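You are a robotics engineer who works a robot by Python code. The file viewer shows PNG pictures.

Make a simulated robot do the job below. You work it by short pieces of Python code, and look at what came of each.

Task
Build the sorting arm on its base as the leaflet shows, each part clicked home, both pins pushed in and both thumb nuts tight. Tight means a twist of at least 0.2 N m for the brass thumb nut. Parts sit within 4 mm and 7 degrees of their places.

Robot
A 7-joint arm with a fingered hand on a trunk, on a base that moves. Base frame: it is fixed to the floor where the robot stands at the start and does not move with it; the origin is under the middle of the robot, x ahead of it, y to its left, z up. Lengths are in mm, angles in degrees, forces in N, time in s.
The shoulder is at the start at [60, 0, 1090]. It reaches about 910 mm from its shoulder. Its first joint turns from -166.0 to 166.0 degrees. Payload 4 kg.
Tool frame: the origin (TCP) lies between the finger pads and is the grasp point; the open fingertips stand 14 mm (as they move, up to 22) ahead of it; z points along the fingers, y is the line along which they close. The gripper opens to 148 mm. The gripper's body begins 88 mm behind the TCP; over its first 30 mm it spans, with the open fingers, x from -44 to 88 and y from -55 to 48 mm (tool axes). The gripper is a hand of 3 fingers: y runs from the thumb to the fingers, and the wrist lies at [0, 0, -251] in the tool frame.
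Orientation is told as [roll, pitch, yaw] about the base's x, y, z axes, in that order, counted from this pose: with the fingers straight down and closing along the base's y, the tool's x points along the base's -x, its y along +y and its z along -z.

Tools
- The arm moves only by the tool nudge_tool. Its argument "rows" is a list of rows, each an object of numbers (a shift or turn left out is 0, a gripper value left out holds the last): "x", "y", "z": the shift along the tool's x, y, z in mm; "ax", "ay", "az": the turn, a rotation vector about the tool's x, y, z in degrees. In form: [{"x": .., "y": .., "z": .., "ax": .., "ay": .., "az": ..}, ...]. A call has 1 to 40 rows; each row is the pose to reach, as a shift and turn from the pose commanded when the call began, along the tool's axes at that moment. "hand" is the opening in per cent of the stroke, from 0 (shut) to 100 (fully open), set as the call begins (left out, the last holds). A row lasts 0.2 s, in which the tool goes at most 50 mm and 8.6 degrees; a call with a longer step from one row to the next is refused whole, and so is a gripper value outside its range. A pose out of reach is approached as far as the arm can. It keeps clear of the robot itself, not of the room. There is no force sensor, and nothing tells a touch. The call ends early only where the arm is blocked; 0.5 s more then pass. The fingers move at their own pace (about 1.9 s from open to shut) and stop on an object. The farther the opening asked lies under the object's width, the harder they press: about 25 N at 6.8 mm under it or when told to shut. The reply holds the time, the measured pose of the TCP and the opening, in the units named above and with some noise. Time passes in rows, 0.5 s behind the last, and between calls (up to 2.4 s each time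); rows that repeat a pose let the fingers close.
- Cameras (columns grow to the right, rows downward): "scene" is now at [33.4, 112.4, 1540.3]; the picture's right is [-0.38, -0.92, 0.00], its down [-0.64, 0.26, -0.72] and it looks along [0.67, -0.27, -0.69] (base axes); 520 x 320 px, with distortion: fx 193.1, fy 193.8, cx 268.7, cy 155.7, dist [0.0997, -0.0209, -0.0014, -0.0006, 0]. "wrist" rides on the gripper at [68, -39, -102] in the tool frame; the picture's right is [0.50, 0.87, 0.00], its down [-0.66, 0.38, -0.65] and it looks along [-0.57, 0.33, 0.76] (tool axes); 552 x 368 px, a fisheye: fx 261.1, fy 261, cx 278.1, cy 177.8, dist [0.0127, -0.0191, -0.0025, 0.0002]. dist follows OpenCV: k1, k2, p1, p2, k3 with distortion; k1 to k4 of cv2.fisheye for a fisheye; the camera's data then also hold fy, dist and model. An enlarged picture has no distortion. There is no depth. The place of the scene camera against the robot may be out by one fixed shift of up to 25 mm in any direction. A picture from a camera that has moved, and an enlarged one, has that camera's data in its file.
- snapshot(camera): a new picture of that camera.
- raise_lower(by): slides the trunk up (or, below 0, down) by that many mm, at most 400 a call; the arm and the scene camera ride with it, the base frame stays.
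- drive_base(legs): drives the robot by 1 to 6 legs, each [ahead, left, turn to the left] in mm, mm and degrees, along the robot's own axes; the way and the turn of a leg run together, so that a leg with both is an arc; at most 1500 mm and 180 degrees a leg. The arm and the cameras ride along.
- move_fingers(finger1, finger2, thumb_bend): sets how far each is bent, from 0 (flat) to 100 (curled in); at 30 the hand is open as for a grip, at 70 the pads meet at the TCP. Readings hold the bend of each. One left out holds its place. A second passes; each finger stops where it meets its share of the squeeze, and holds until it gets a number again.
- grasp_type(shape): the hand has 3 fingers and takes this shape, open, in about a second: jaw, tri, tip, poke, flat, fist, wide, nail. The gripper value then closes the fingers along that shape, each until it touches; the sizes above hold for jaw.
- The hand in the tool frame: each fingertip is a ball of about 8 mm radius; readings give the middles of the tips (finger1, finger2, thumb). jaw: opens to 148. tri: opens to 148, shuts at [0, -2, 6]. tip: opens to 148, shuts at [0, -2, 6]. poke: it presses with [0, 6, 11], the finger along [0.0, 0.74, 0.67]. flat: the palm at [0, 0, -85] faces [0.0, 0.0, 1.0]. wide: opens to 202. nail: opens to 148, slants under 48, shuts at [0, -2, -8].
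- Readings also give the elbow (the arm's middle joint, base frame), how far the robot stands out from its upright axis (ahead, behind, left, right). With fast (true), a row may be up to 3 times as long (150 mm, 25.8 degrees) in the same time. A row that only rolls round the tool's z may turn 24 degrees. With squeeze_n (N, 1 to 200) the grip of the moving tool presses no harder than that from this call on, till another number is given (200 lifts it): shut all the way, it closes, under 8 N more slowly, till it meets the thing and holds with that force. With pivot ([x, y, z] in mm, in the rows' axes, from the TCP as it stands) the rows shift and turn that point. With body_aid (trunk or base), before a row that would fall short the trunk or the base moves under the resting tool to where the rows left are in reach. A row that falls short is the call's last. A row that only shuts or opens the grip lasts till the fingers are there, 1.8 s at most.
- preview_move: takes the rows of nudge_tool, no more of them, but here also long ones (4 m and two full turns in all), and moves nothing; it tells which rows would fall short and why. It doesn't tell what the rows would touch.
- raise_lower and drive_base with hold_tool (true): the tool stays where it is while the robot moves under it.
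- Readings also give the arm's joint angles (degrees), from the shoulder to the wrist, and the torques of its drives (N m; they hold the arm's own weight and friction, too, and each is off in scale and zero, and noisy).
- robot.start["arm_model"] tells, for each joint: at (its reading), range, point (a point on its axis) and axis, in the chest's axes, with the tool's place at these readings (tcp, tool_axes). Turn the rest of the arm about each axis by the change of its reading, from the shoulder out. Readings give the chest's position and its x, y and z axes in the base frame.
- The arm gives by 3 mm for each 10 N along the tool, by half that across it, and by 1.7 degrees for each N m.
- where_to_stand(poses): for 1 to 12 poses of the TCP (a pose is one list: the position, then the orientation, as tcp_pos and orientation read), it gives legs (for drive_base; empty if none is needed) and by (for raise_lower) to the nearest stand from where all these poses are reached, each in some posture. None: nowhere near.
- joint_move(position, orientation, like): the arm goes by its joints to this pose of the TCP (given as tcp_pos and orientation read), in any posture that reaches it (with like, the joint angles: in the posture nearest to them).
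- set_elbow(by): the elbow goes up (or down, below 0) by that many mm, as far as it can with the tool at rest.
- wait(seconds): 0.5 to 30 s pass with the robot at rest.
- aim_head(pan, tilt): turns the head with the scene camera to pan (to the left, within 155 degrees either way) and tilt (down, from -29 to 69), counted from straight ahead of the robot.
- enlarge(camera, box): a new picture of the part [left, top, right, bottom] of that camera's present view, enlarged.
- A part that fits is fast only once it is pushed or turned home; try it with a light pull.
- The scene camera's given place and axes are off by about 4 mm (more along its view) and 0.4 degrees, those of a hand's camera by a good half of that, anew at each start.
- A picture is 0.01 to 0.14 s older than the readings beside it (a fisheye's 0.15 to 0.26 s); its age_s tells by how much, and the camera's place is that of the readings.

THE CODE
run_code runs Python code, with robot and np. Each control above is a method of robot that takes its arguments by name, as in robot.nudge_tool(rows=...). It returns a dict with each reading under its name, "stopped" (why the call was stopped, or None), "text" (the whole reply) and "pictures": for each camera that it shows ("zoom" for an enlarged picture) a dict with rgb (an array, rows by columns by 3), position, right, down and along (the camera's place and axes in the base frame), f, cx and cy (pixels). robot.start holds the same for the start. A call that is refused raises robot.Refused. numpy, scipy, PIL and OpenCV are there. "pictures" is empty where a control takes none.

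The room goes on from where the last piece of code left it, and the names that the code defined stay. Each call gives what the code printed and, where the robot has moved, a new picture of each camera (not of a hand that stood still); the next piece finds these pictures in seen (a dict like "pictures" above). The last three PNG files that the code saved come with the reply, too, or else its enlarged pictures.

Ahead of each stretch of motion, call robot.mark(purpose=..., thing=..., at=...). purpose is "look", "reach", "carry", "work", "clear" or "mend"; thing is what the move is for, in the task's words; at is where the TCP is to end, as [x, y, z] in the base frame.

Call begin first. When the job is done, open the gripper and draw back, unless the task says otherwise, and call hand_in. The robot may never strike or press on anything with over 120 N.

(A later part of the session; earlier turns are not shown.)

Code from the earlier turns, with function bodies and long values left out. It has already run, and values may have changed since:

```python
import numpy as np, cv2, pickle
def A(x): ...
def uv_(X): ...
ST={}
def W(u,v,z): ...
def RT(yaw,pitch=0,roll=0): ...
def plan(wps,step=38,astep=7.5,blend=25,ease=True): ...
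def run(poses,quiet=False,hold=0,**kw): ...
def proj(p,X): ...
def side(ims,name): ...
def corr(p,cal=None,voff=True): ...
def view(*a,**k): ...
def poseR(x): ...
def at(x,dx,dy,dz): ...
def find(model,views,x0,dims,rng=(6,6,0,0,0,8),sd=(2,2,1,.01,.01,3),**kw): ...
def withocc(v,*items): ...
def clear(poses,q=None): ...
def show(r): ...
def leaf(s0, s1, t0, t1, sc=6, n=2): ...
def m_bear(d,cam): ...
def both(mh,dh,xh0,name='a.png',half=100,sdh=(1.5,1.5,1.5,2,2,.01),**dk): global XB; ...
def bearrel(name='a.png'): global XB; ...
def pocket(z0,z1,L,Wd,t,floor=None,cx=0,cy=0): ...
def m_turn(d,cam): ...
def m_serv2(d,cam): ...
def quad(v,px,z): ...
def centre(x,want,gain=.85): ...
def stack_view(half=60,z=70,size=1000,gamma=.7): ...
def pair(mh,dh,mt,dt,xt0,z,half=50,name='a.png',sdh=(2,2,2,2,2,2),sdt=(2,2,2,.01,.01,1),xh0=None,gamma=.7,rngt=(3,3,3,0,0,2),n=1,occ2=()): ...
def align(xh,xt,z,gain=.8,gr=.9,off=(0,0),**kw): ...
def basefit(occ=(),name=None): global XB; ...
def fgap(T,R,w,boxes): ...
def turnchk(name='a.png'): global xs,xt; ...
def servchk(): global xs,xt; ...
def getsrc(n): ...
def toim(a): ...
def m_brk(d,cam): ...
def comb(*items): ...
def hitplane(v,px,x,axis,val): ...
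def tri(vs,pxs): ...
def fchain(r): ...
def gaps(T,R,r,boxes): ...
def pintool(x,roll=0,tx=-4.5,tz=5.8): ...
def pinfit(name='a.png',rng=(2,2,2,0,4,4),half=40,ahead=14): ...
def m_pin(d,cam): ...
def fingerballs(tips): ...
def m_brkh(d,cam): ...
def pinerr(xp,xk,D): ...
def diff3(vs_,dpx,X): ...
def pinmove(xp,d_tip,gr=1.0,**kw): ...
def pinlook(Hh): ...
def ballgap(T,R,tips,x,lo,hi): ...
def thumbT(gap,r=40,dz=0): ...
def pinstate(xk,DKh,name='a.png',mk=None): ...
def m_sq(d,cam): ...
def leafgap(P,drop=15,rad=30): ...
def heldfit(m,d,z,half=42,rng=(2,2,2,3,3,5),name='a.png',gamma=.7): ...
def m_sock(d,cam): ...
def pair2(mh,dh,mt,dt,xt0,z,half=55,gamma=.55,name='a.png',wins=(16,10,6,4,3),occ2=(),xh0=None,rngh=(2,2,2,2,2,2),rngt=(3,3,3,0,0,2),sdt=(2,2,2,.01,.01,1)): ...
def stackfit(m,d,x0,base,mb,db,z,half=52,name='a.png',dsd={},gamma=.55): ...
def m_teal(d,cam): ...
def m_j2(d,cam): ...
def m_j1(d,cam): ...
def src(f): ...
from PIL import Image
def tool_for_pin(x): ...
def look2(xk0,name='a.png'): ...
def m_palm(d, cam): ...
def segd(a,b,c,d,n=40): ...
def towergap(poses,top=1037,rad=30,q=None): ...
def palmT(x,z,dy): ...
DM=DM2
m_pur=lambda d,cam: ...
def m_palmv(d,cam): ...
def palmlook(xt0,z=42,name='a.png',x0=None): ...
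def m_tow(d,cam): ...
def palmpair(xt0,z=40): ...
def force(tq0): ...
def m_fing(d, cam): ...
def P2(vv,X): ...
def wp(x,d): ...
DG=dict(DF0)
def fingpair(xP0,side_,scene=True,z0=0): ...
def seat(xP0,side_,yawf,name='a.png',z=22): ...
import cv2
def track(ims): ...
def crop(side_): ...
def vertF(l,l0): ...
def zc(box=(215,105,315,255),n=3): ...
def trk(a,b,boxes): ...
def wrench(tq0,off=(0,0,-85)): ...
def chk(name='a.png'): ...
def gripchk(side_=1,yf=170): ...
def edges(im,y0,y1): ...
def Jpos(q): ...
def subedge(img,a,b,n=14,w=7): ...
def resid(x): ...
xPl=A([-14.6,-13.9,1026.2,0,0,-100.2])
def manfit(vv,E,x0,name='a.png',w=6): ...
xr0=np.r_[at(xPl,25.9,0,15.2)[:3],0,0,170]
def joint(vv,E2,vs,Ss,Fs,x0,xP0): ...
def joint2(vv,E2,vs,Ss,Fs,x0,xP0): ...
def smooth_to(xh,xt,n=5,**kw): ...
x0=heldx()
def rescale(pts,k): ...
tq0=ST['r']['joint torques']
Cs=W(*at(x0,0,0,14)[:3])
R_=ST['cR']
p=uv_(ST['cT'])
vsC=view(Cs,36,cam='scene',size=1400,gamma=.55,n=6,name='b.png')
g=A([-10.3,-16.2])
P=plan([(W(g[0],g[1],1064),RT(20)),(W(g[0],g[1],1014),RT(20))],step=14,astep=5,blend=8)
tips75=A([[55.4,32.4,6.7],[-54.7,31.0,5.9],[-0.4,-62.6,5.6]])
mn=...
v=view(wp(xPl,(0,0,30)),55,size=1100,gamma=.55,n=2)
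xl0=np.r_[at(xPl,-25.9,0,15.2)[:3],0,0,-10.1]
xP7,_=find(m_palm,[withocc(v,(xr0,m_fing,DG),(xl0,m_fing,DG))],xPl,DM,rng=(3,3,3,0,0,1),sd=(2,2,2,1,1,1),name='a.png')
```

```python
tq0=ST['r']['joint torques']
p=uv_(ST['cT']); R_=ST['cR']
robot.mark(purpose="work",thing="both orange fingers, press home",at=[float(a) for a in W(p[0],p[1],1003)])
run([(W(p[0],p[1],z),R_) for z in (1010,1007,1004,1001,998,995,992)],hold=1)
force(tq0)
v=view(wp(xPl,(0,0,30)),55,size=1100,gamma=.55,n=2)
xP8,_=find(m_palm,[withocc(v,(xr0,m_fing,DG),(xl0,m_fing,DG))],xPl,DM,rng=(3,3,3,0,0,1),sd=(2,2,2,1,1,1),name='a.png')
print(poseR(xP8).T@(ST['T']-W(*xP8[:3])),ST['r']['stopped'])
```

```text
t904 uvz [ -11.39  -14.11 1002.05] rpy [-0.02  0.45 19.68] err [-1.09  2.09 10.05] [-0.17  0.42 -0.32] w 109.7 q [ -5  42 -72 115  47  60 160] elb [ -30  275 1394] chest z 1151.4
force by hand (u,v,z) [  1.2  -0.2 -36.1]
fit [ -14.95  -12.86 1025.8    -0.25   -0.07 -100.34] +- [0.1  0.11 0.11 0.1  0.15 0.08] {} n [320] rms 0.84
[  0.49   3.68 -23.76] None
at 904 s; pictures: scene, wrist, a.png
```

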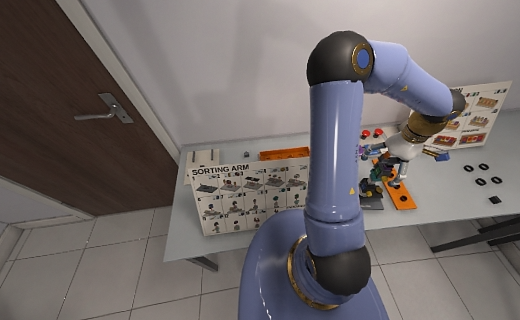

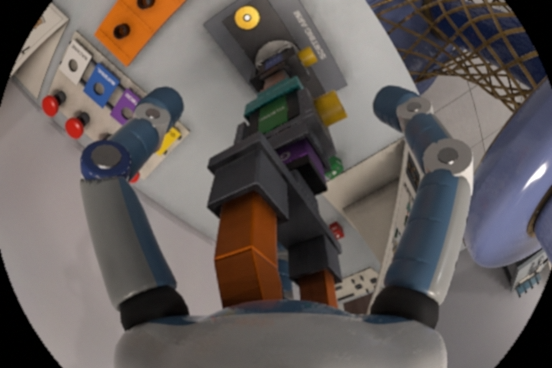

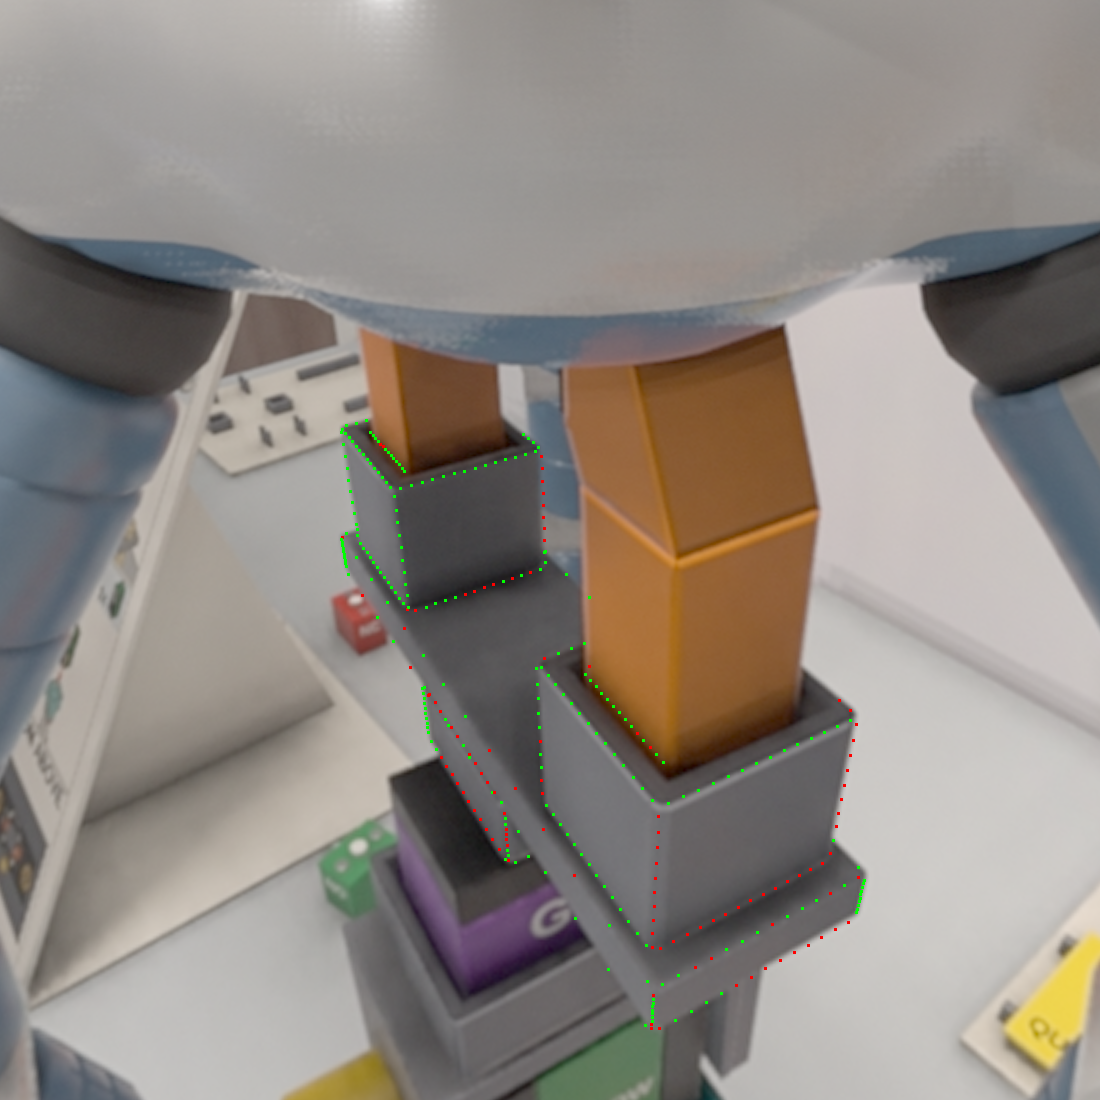

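```python
run([(W(p[0],p[1],z),R_) for z in (989,986.5)])
force(tq0)
assert ST['r']['stopped'] is None
g=A([-40,-90,1215])
robot.mark(purpose="clear",thing="sorting arm",at=[float(a) for a in W(*g)])
P=[(W(p[0],p[1],z),R_) for z in (992,999,1006,1014,1028,1050,1080,1112,1140)]
P+=[(W(p[0]-6,p[1]-14,1168),R_),(W(p[0]-16,p[1]-40,1193),R_),(W(-36,-80,1210),R_),(W(*g),R_)]
clear(P)
run(P,hold=1,hand=100)
vsF=view(W(-14,-13,925),200,cam='scene',size=1400,gamma=.6,n=5,name='a.png')
vwF=view(W(-14,-13,960),130,size=1300,gamma=.55,n=3,name='b.png')
```

```text
t905 uvz [ -12.99  -14.48 1002.61] rpy [-0.07  0.63 19.74] err [-2.69  1.72 16.11] [-0.28  0.57 -0.26] w 109.7 q [ -5  42 -72 115  47  60 160] elb [ -31  275 1389] chest z 1150.9
force by hand (u,v,z) [  1.7  -0.2 -48.9]
gaps {'fore': 278, 'upper': 273, 'hand': 217, 'fing': 192, 'cam': 335} q end [  7.  34. -81.  82.  34.  92. 164.]
t908 uvz [ -38.21  -88.9  1213.01] rpy [ 0.35  0.36 19.71] err [ 1.79  1.1  -1.99] [ 0.21  0.46 -0.29] w 147.8 q [  7  38 -86  82  38  94 161] elb [ -66  229 1415] chest z 1151.1
at 908 s; pictures: scene, wrist, a.png, b.png
```

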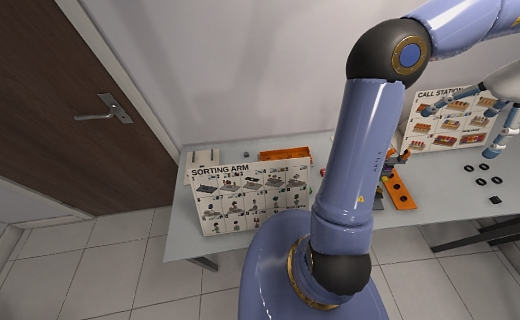

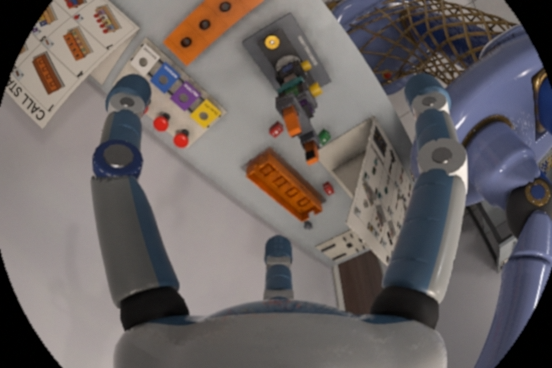

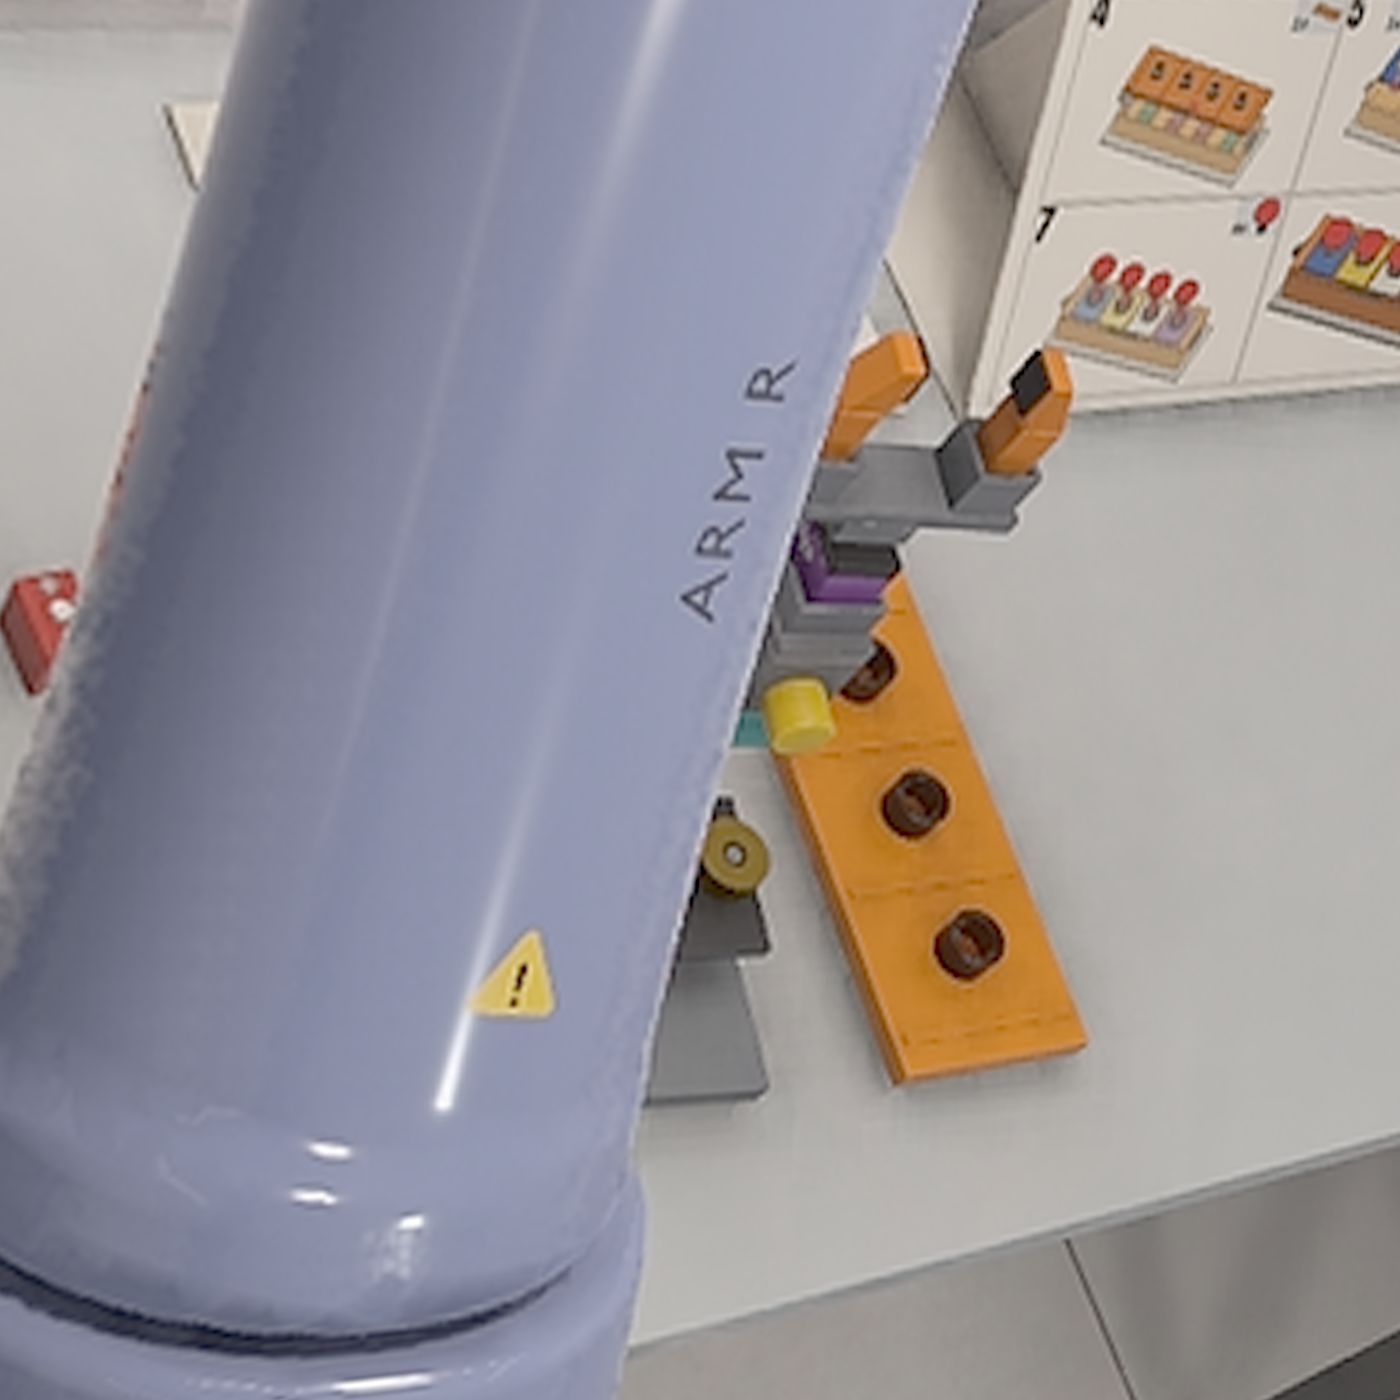

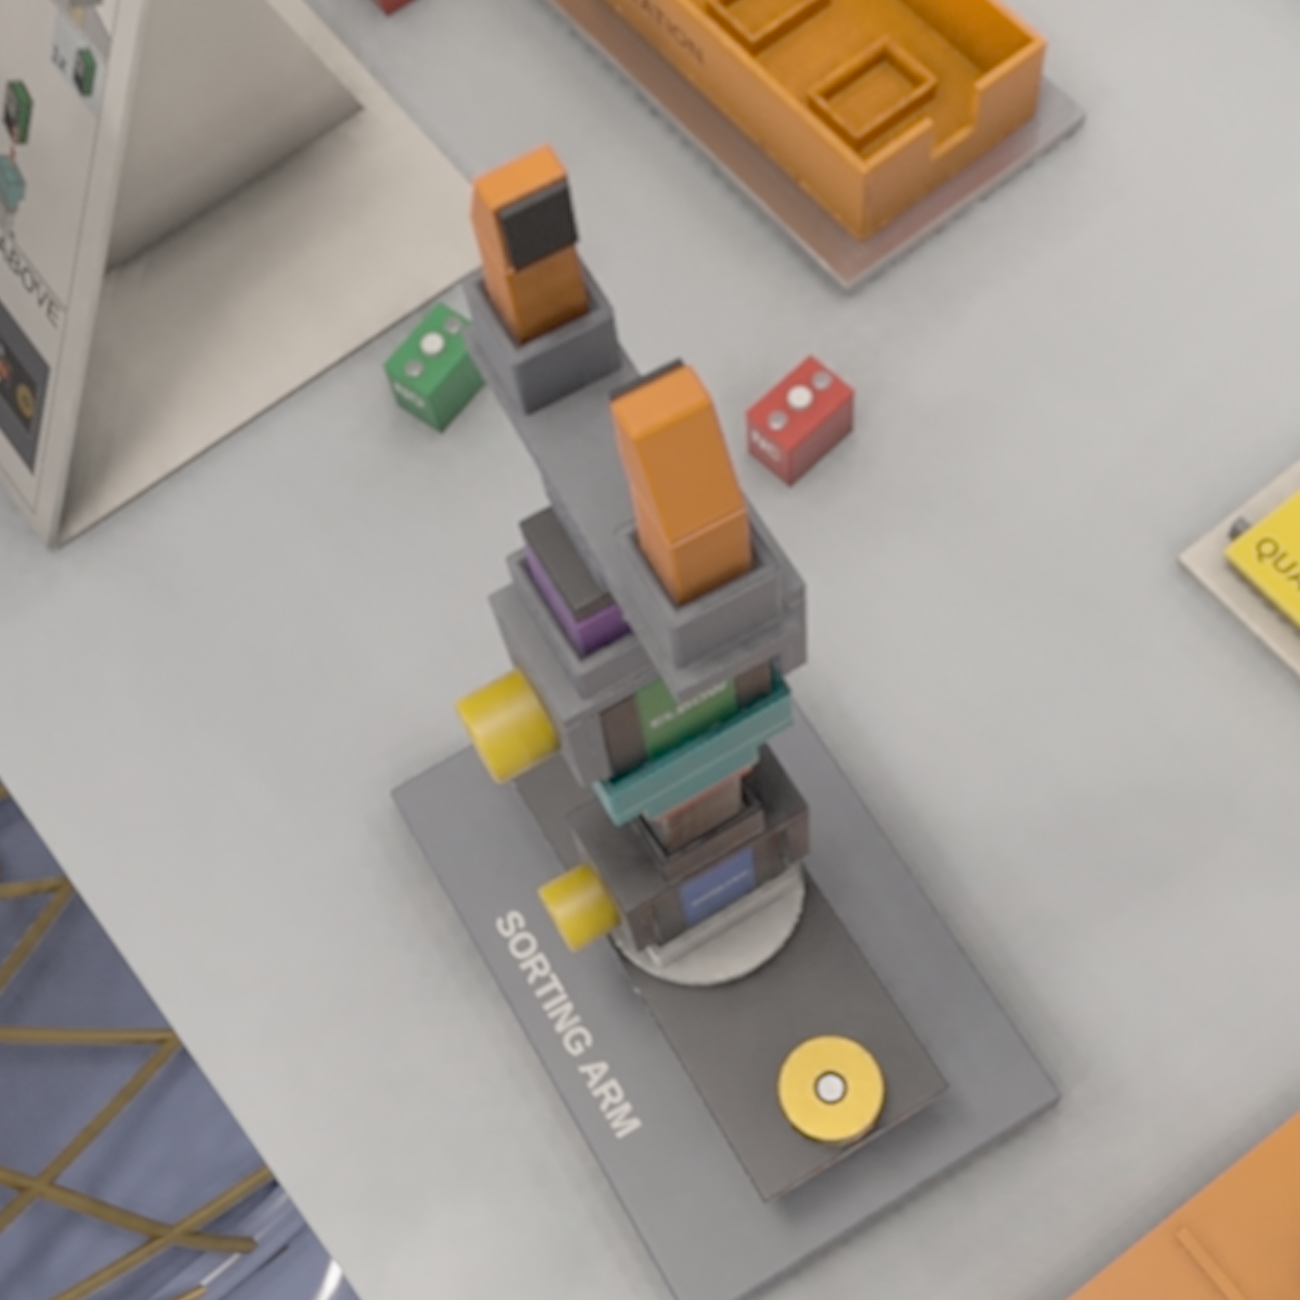

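```python
v=view(wp(xPl,(0,0,36)),55,size=1200,gamma=.55,n=4)
xF,_=find(m_palm,[withocc(v,(xr0,m_fing,DG),(xl0,m_fing,DG))],xPl,DM,rng=(4,4,2,0,0,1),sd=(3,3,1,.5,.5,1),name='a.png')
dd=dict(DG); dd['z0']=18
for s_,yf in ((1,169.9),(-1,-10.1)):
    x0=np.r_[at(xF,25.9*s_,0,15.2)[:3],0,0,yf]
    xf,_=find(m_fing,[v],x0,dd,rng=(.5,.5,2,3,3,3),sd=(.3,.3,2,3,3,3),name='c.png')
    print(s_,'foot-rim',(poseR(xF).T@(W(*xf[:3])-wp(xF,(25.9*s_,0,31.37)))).round(2),'tilt',(np.degrees(poseR(xF).T@poseR(xf)[:,2])).round(1)[:2],'yaw',round((xf[5]-xF[5]-90+90)%180-90,1))
def leafw(s0,s1,t0,t1,sc=7,n=6):
    Pp=lambda s,t: W(60-150*t,662-431*s,1011-261*t)
    w=int(431*(s1-s0)*sc);h=int(301*(t1-t0)*sc)
    vq=view(Pp((s0+s1)/2,(t0+t1)/2),max(w,h)/sc*0.6,size=1400,n=n,gamma=.7)
    S_,T_=np.meshgrid(np.linspace(s0,s1,w),np.linspace(t0,t1,h))
    X=Pp(0,0)+S_[...,None]*(Pp(1,0)-Pp(0,0))+T_[...,None]*(Pp(0,1)-Pp(0,0))
    uv=proj(corr(vq),X.reshape(-1,3)).reshape(h,w,2).astype(np.float32)
    return Image.fromarray(cv2.remap(vq['rgb'],uv[...,0],uv[...,1],cv2.INTER_CUBIC))
leafw(0.55,1.02,0.62,1.03).save('b.png')
```

```text
fit [ -15.31  -17.34 1026.81    0.8     0.13 -100.19] +- [0.12 0.26 0.41 0.19 0.17 0.08] {} n [294] rms 0.79
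fit [ -20.09  -43.27 1043.9     1.06   -0.84  170.05] +- [0.16 0.23 0.82 0.55 0.35 0.36] {} n [163] rms 0.81
1 foot-rim [  0.24  -0.2  -13.94] tilt [ 0.4 -0.9] yaw 0.2
fit [ -10.36    7.99 1043.56    1.54   -0.86  -10.87] +- [0.15 0.25 0.61 0.38 0.24 0.39] {} n [169] rms 0.76
-1 foot-rim [ -0.13   0.31 -14.96] tilt [ 0.9 -0.8] yaw -0.7
at 908 s; pictures: a.png, c.png, b.png
```

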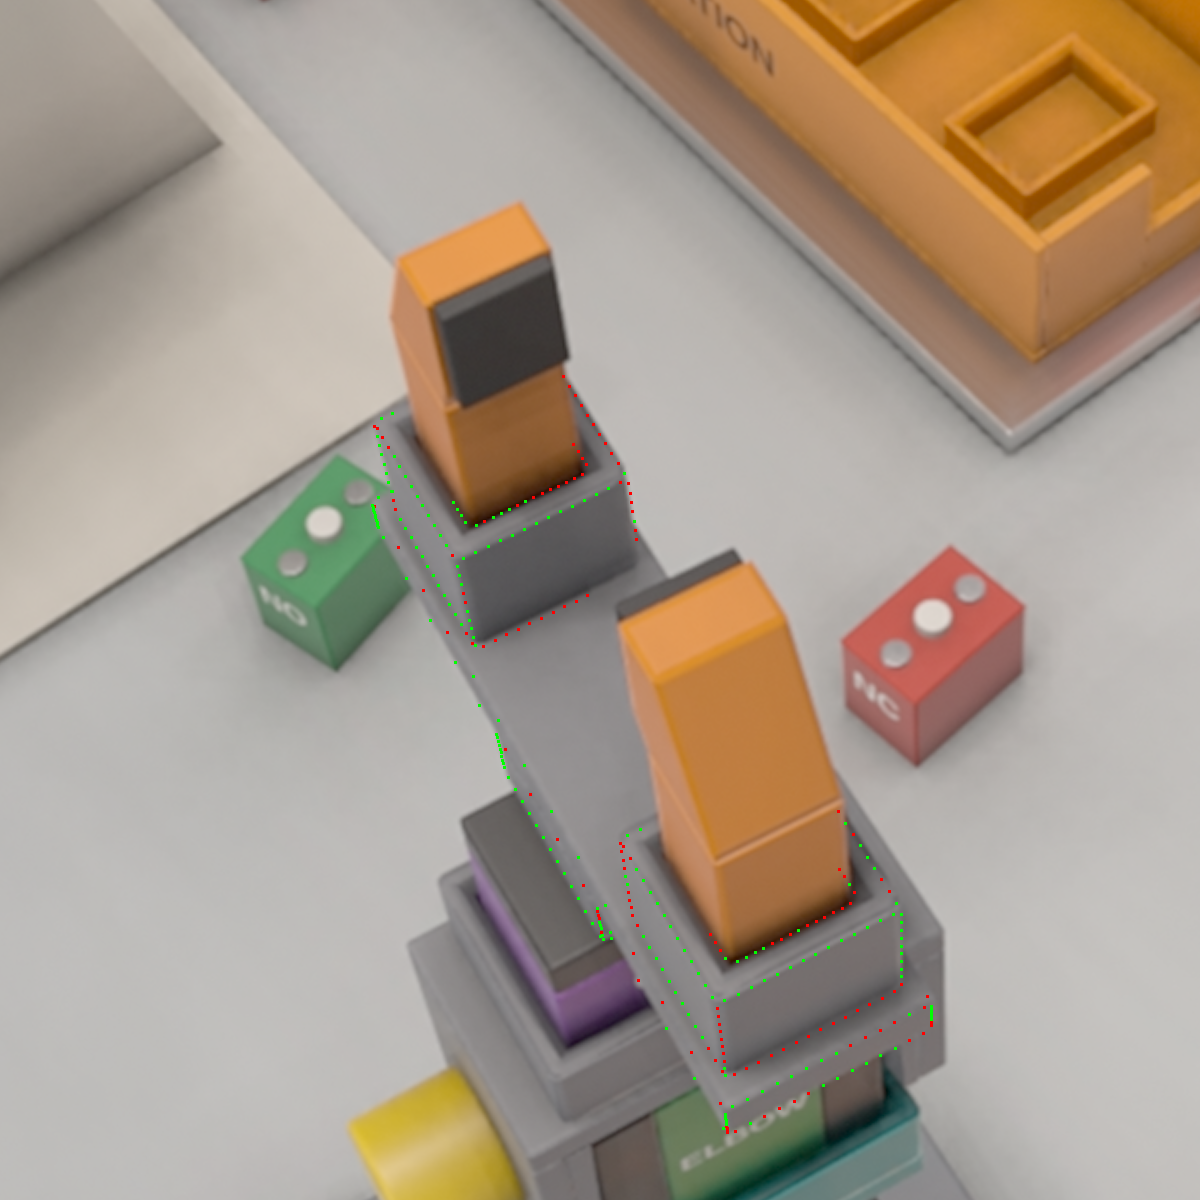

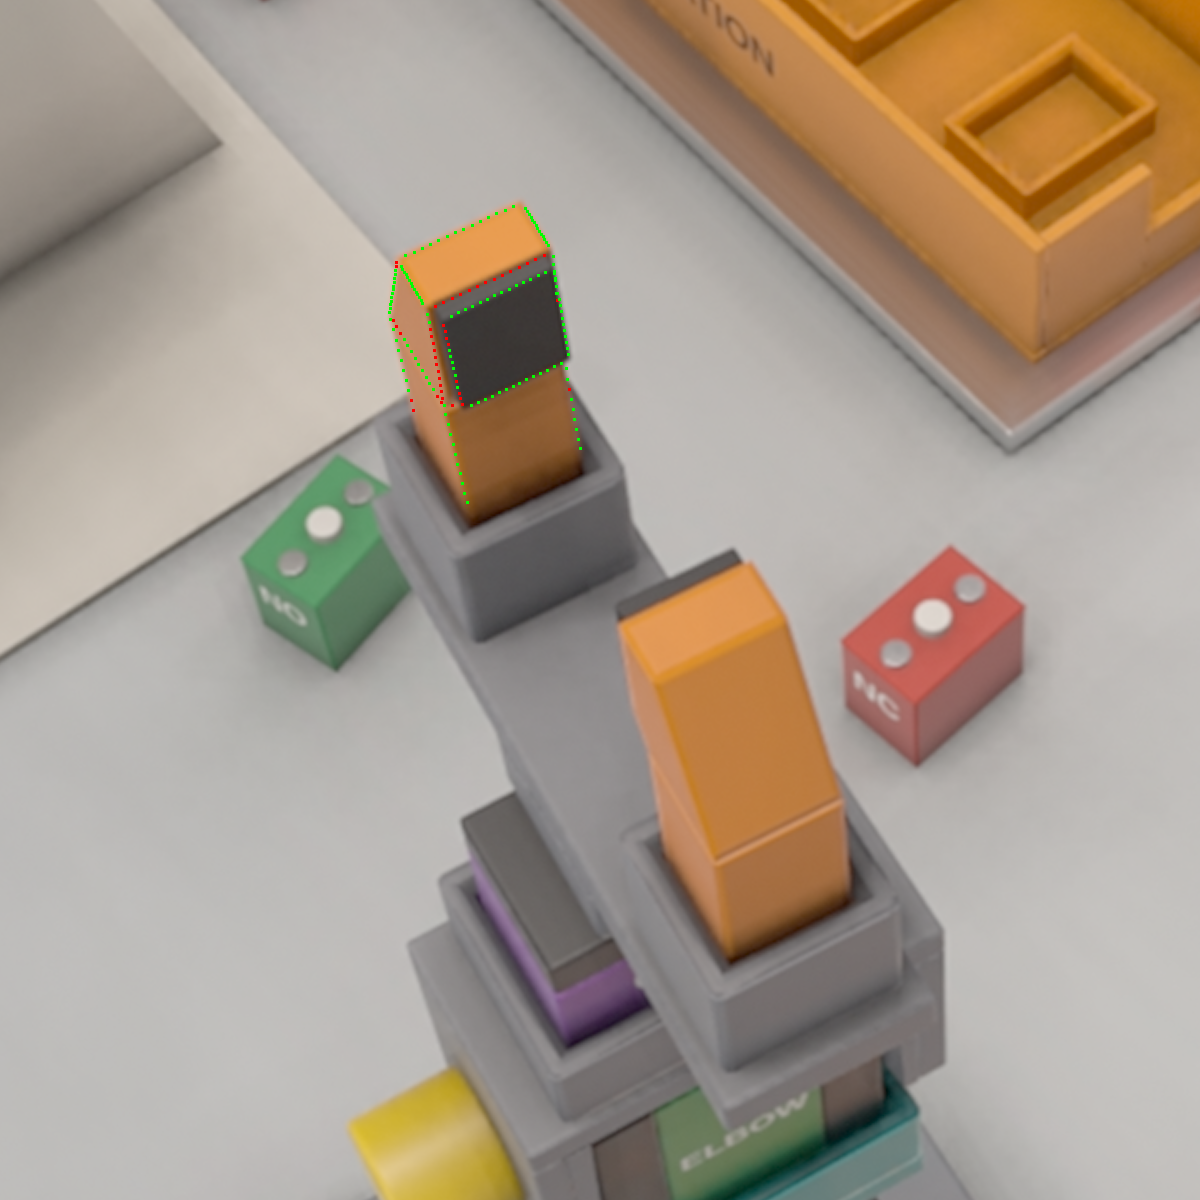

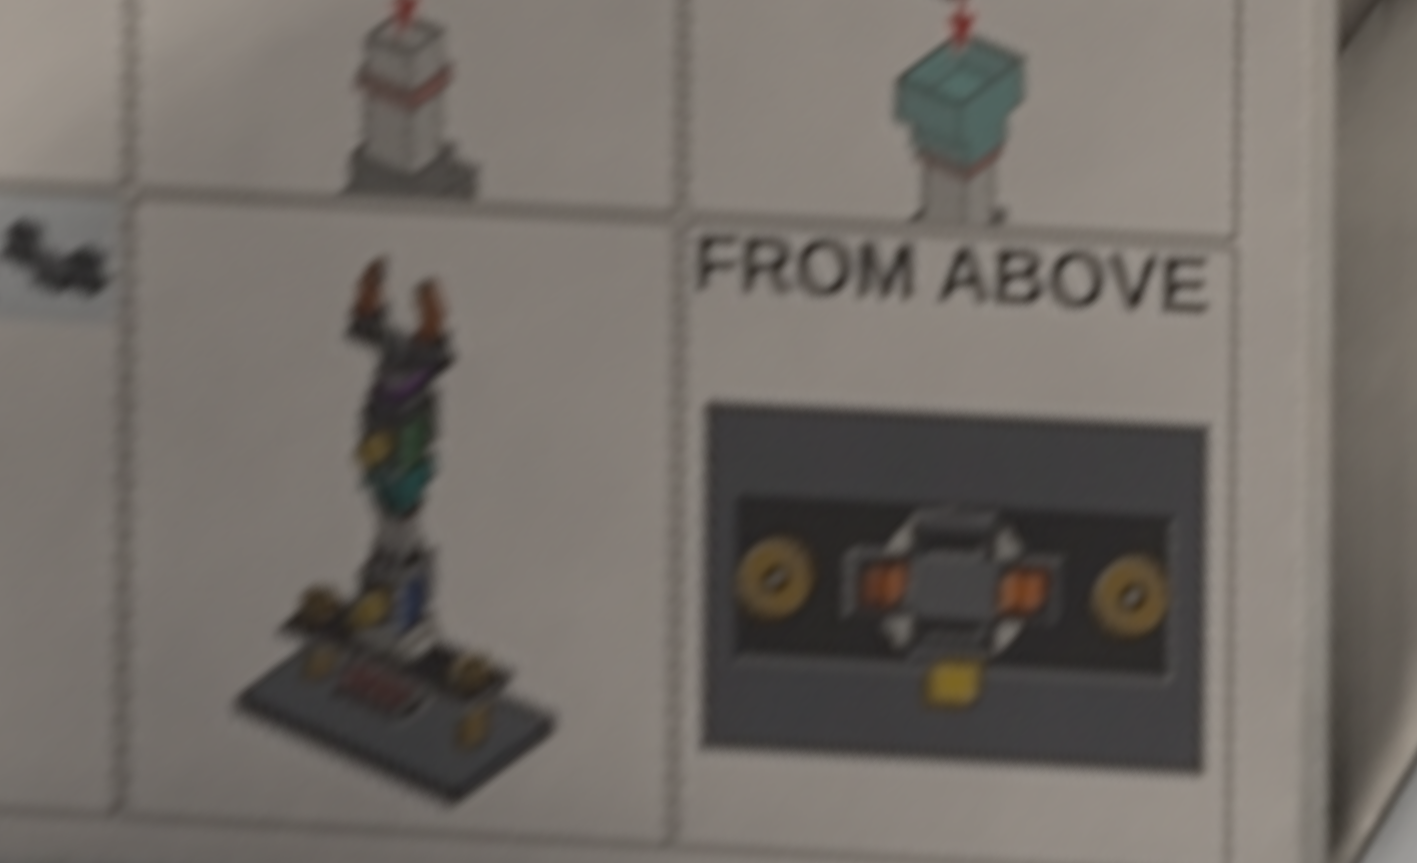

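```python
vsG=view(Cs,36,cam='scene',size=1400,gamma=.55,n=5)
print(uv_(vsC['position']),uv_(vsG['position']))
side([Image.fromarray(vsC['rgb']).resize((900,900)),Image.fromarray(vsG['rgb']).resize((900,900))],'a.png')
print(trk(vsC['rgb'],vsG['rgb'],[(1000,900,1330,1300),(1150,350,1290,720)]))
```

```text
[-302.03  428.56 1583.4 ] [-302.02  428.46 1583.5 ]
[[7.6, -8.5], [0.6, -1.8]]
at 908 s; pictures: a.png
```

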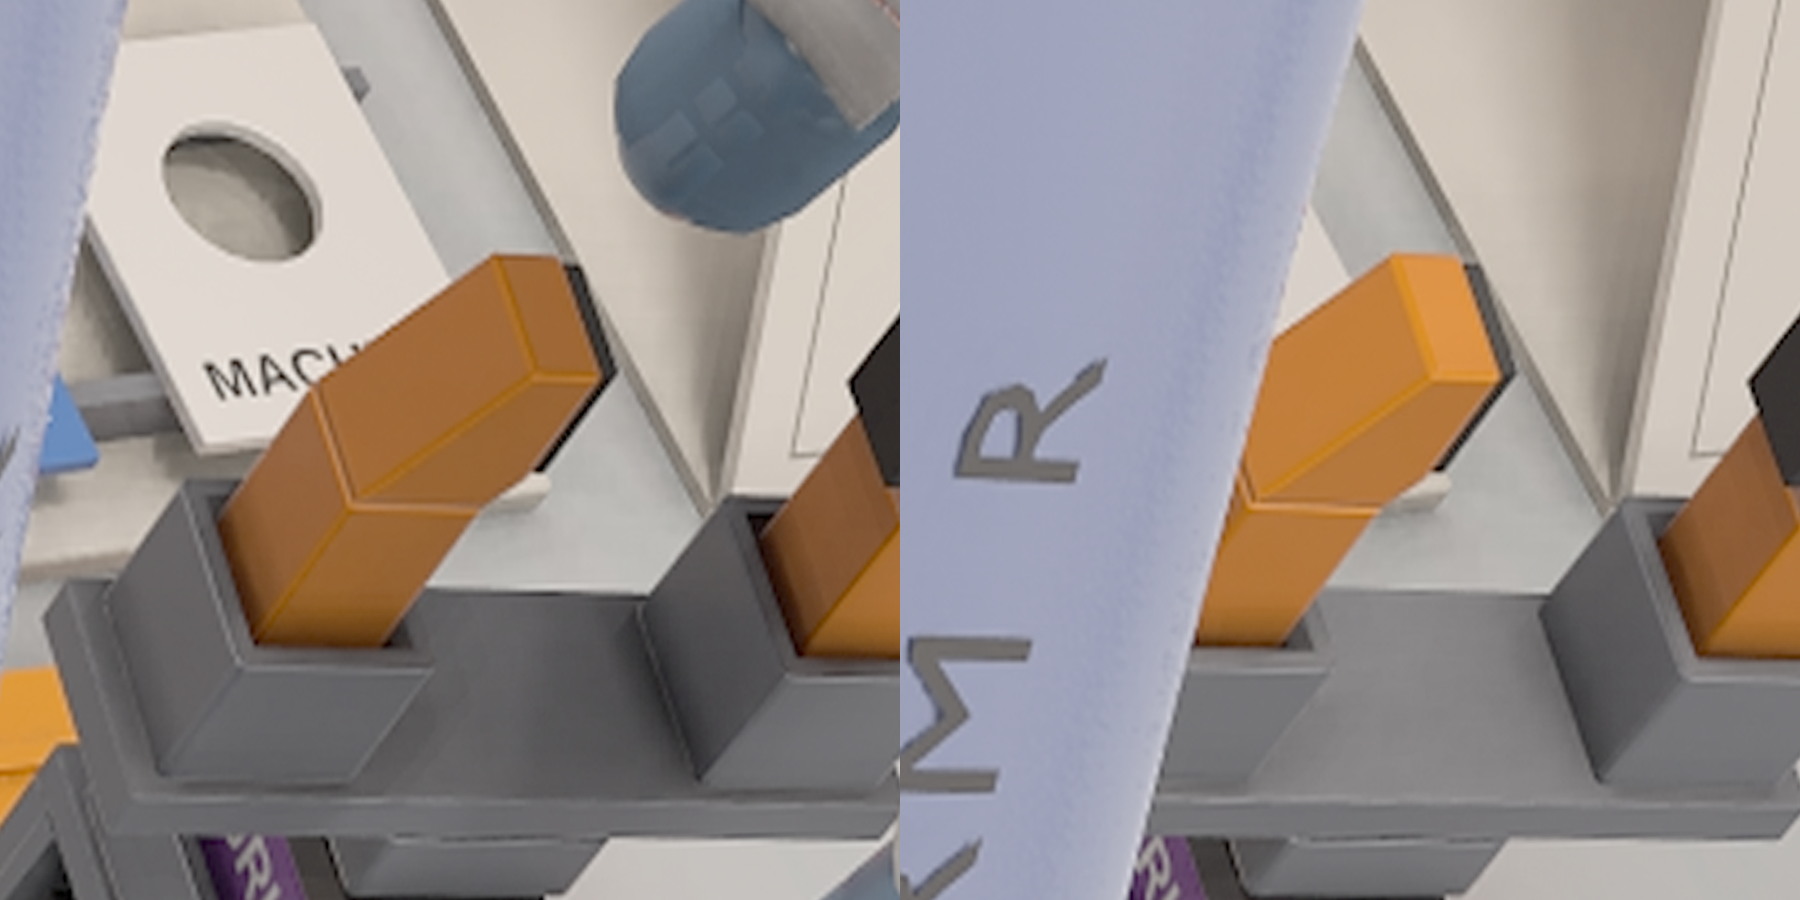

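Request:
hand_in()

```text
Handed in.
```

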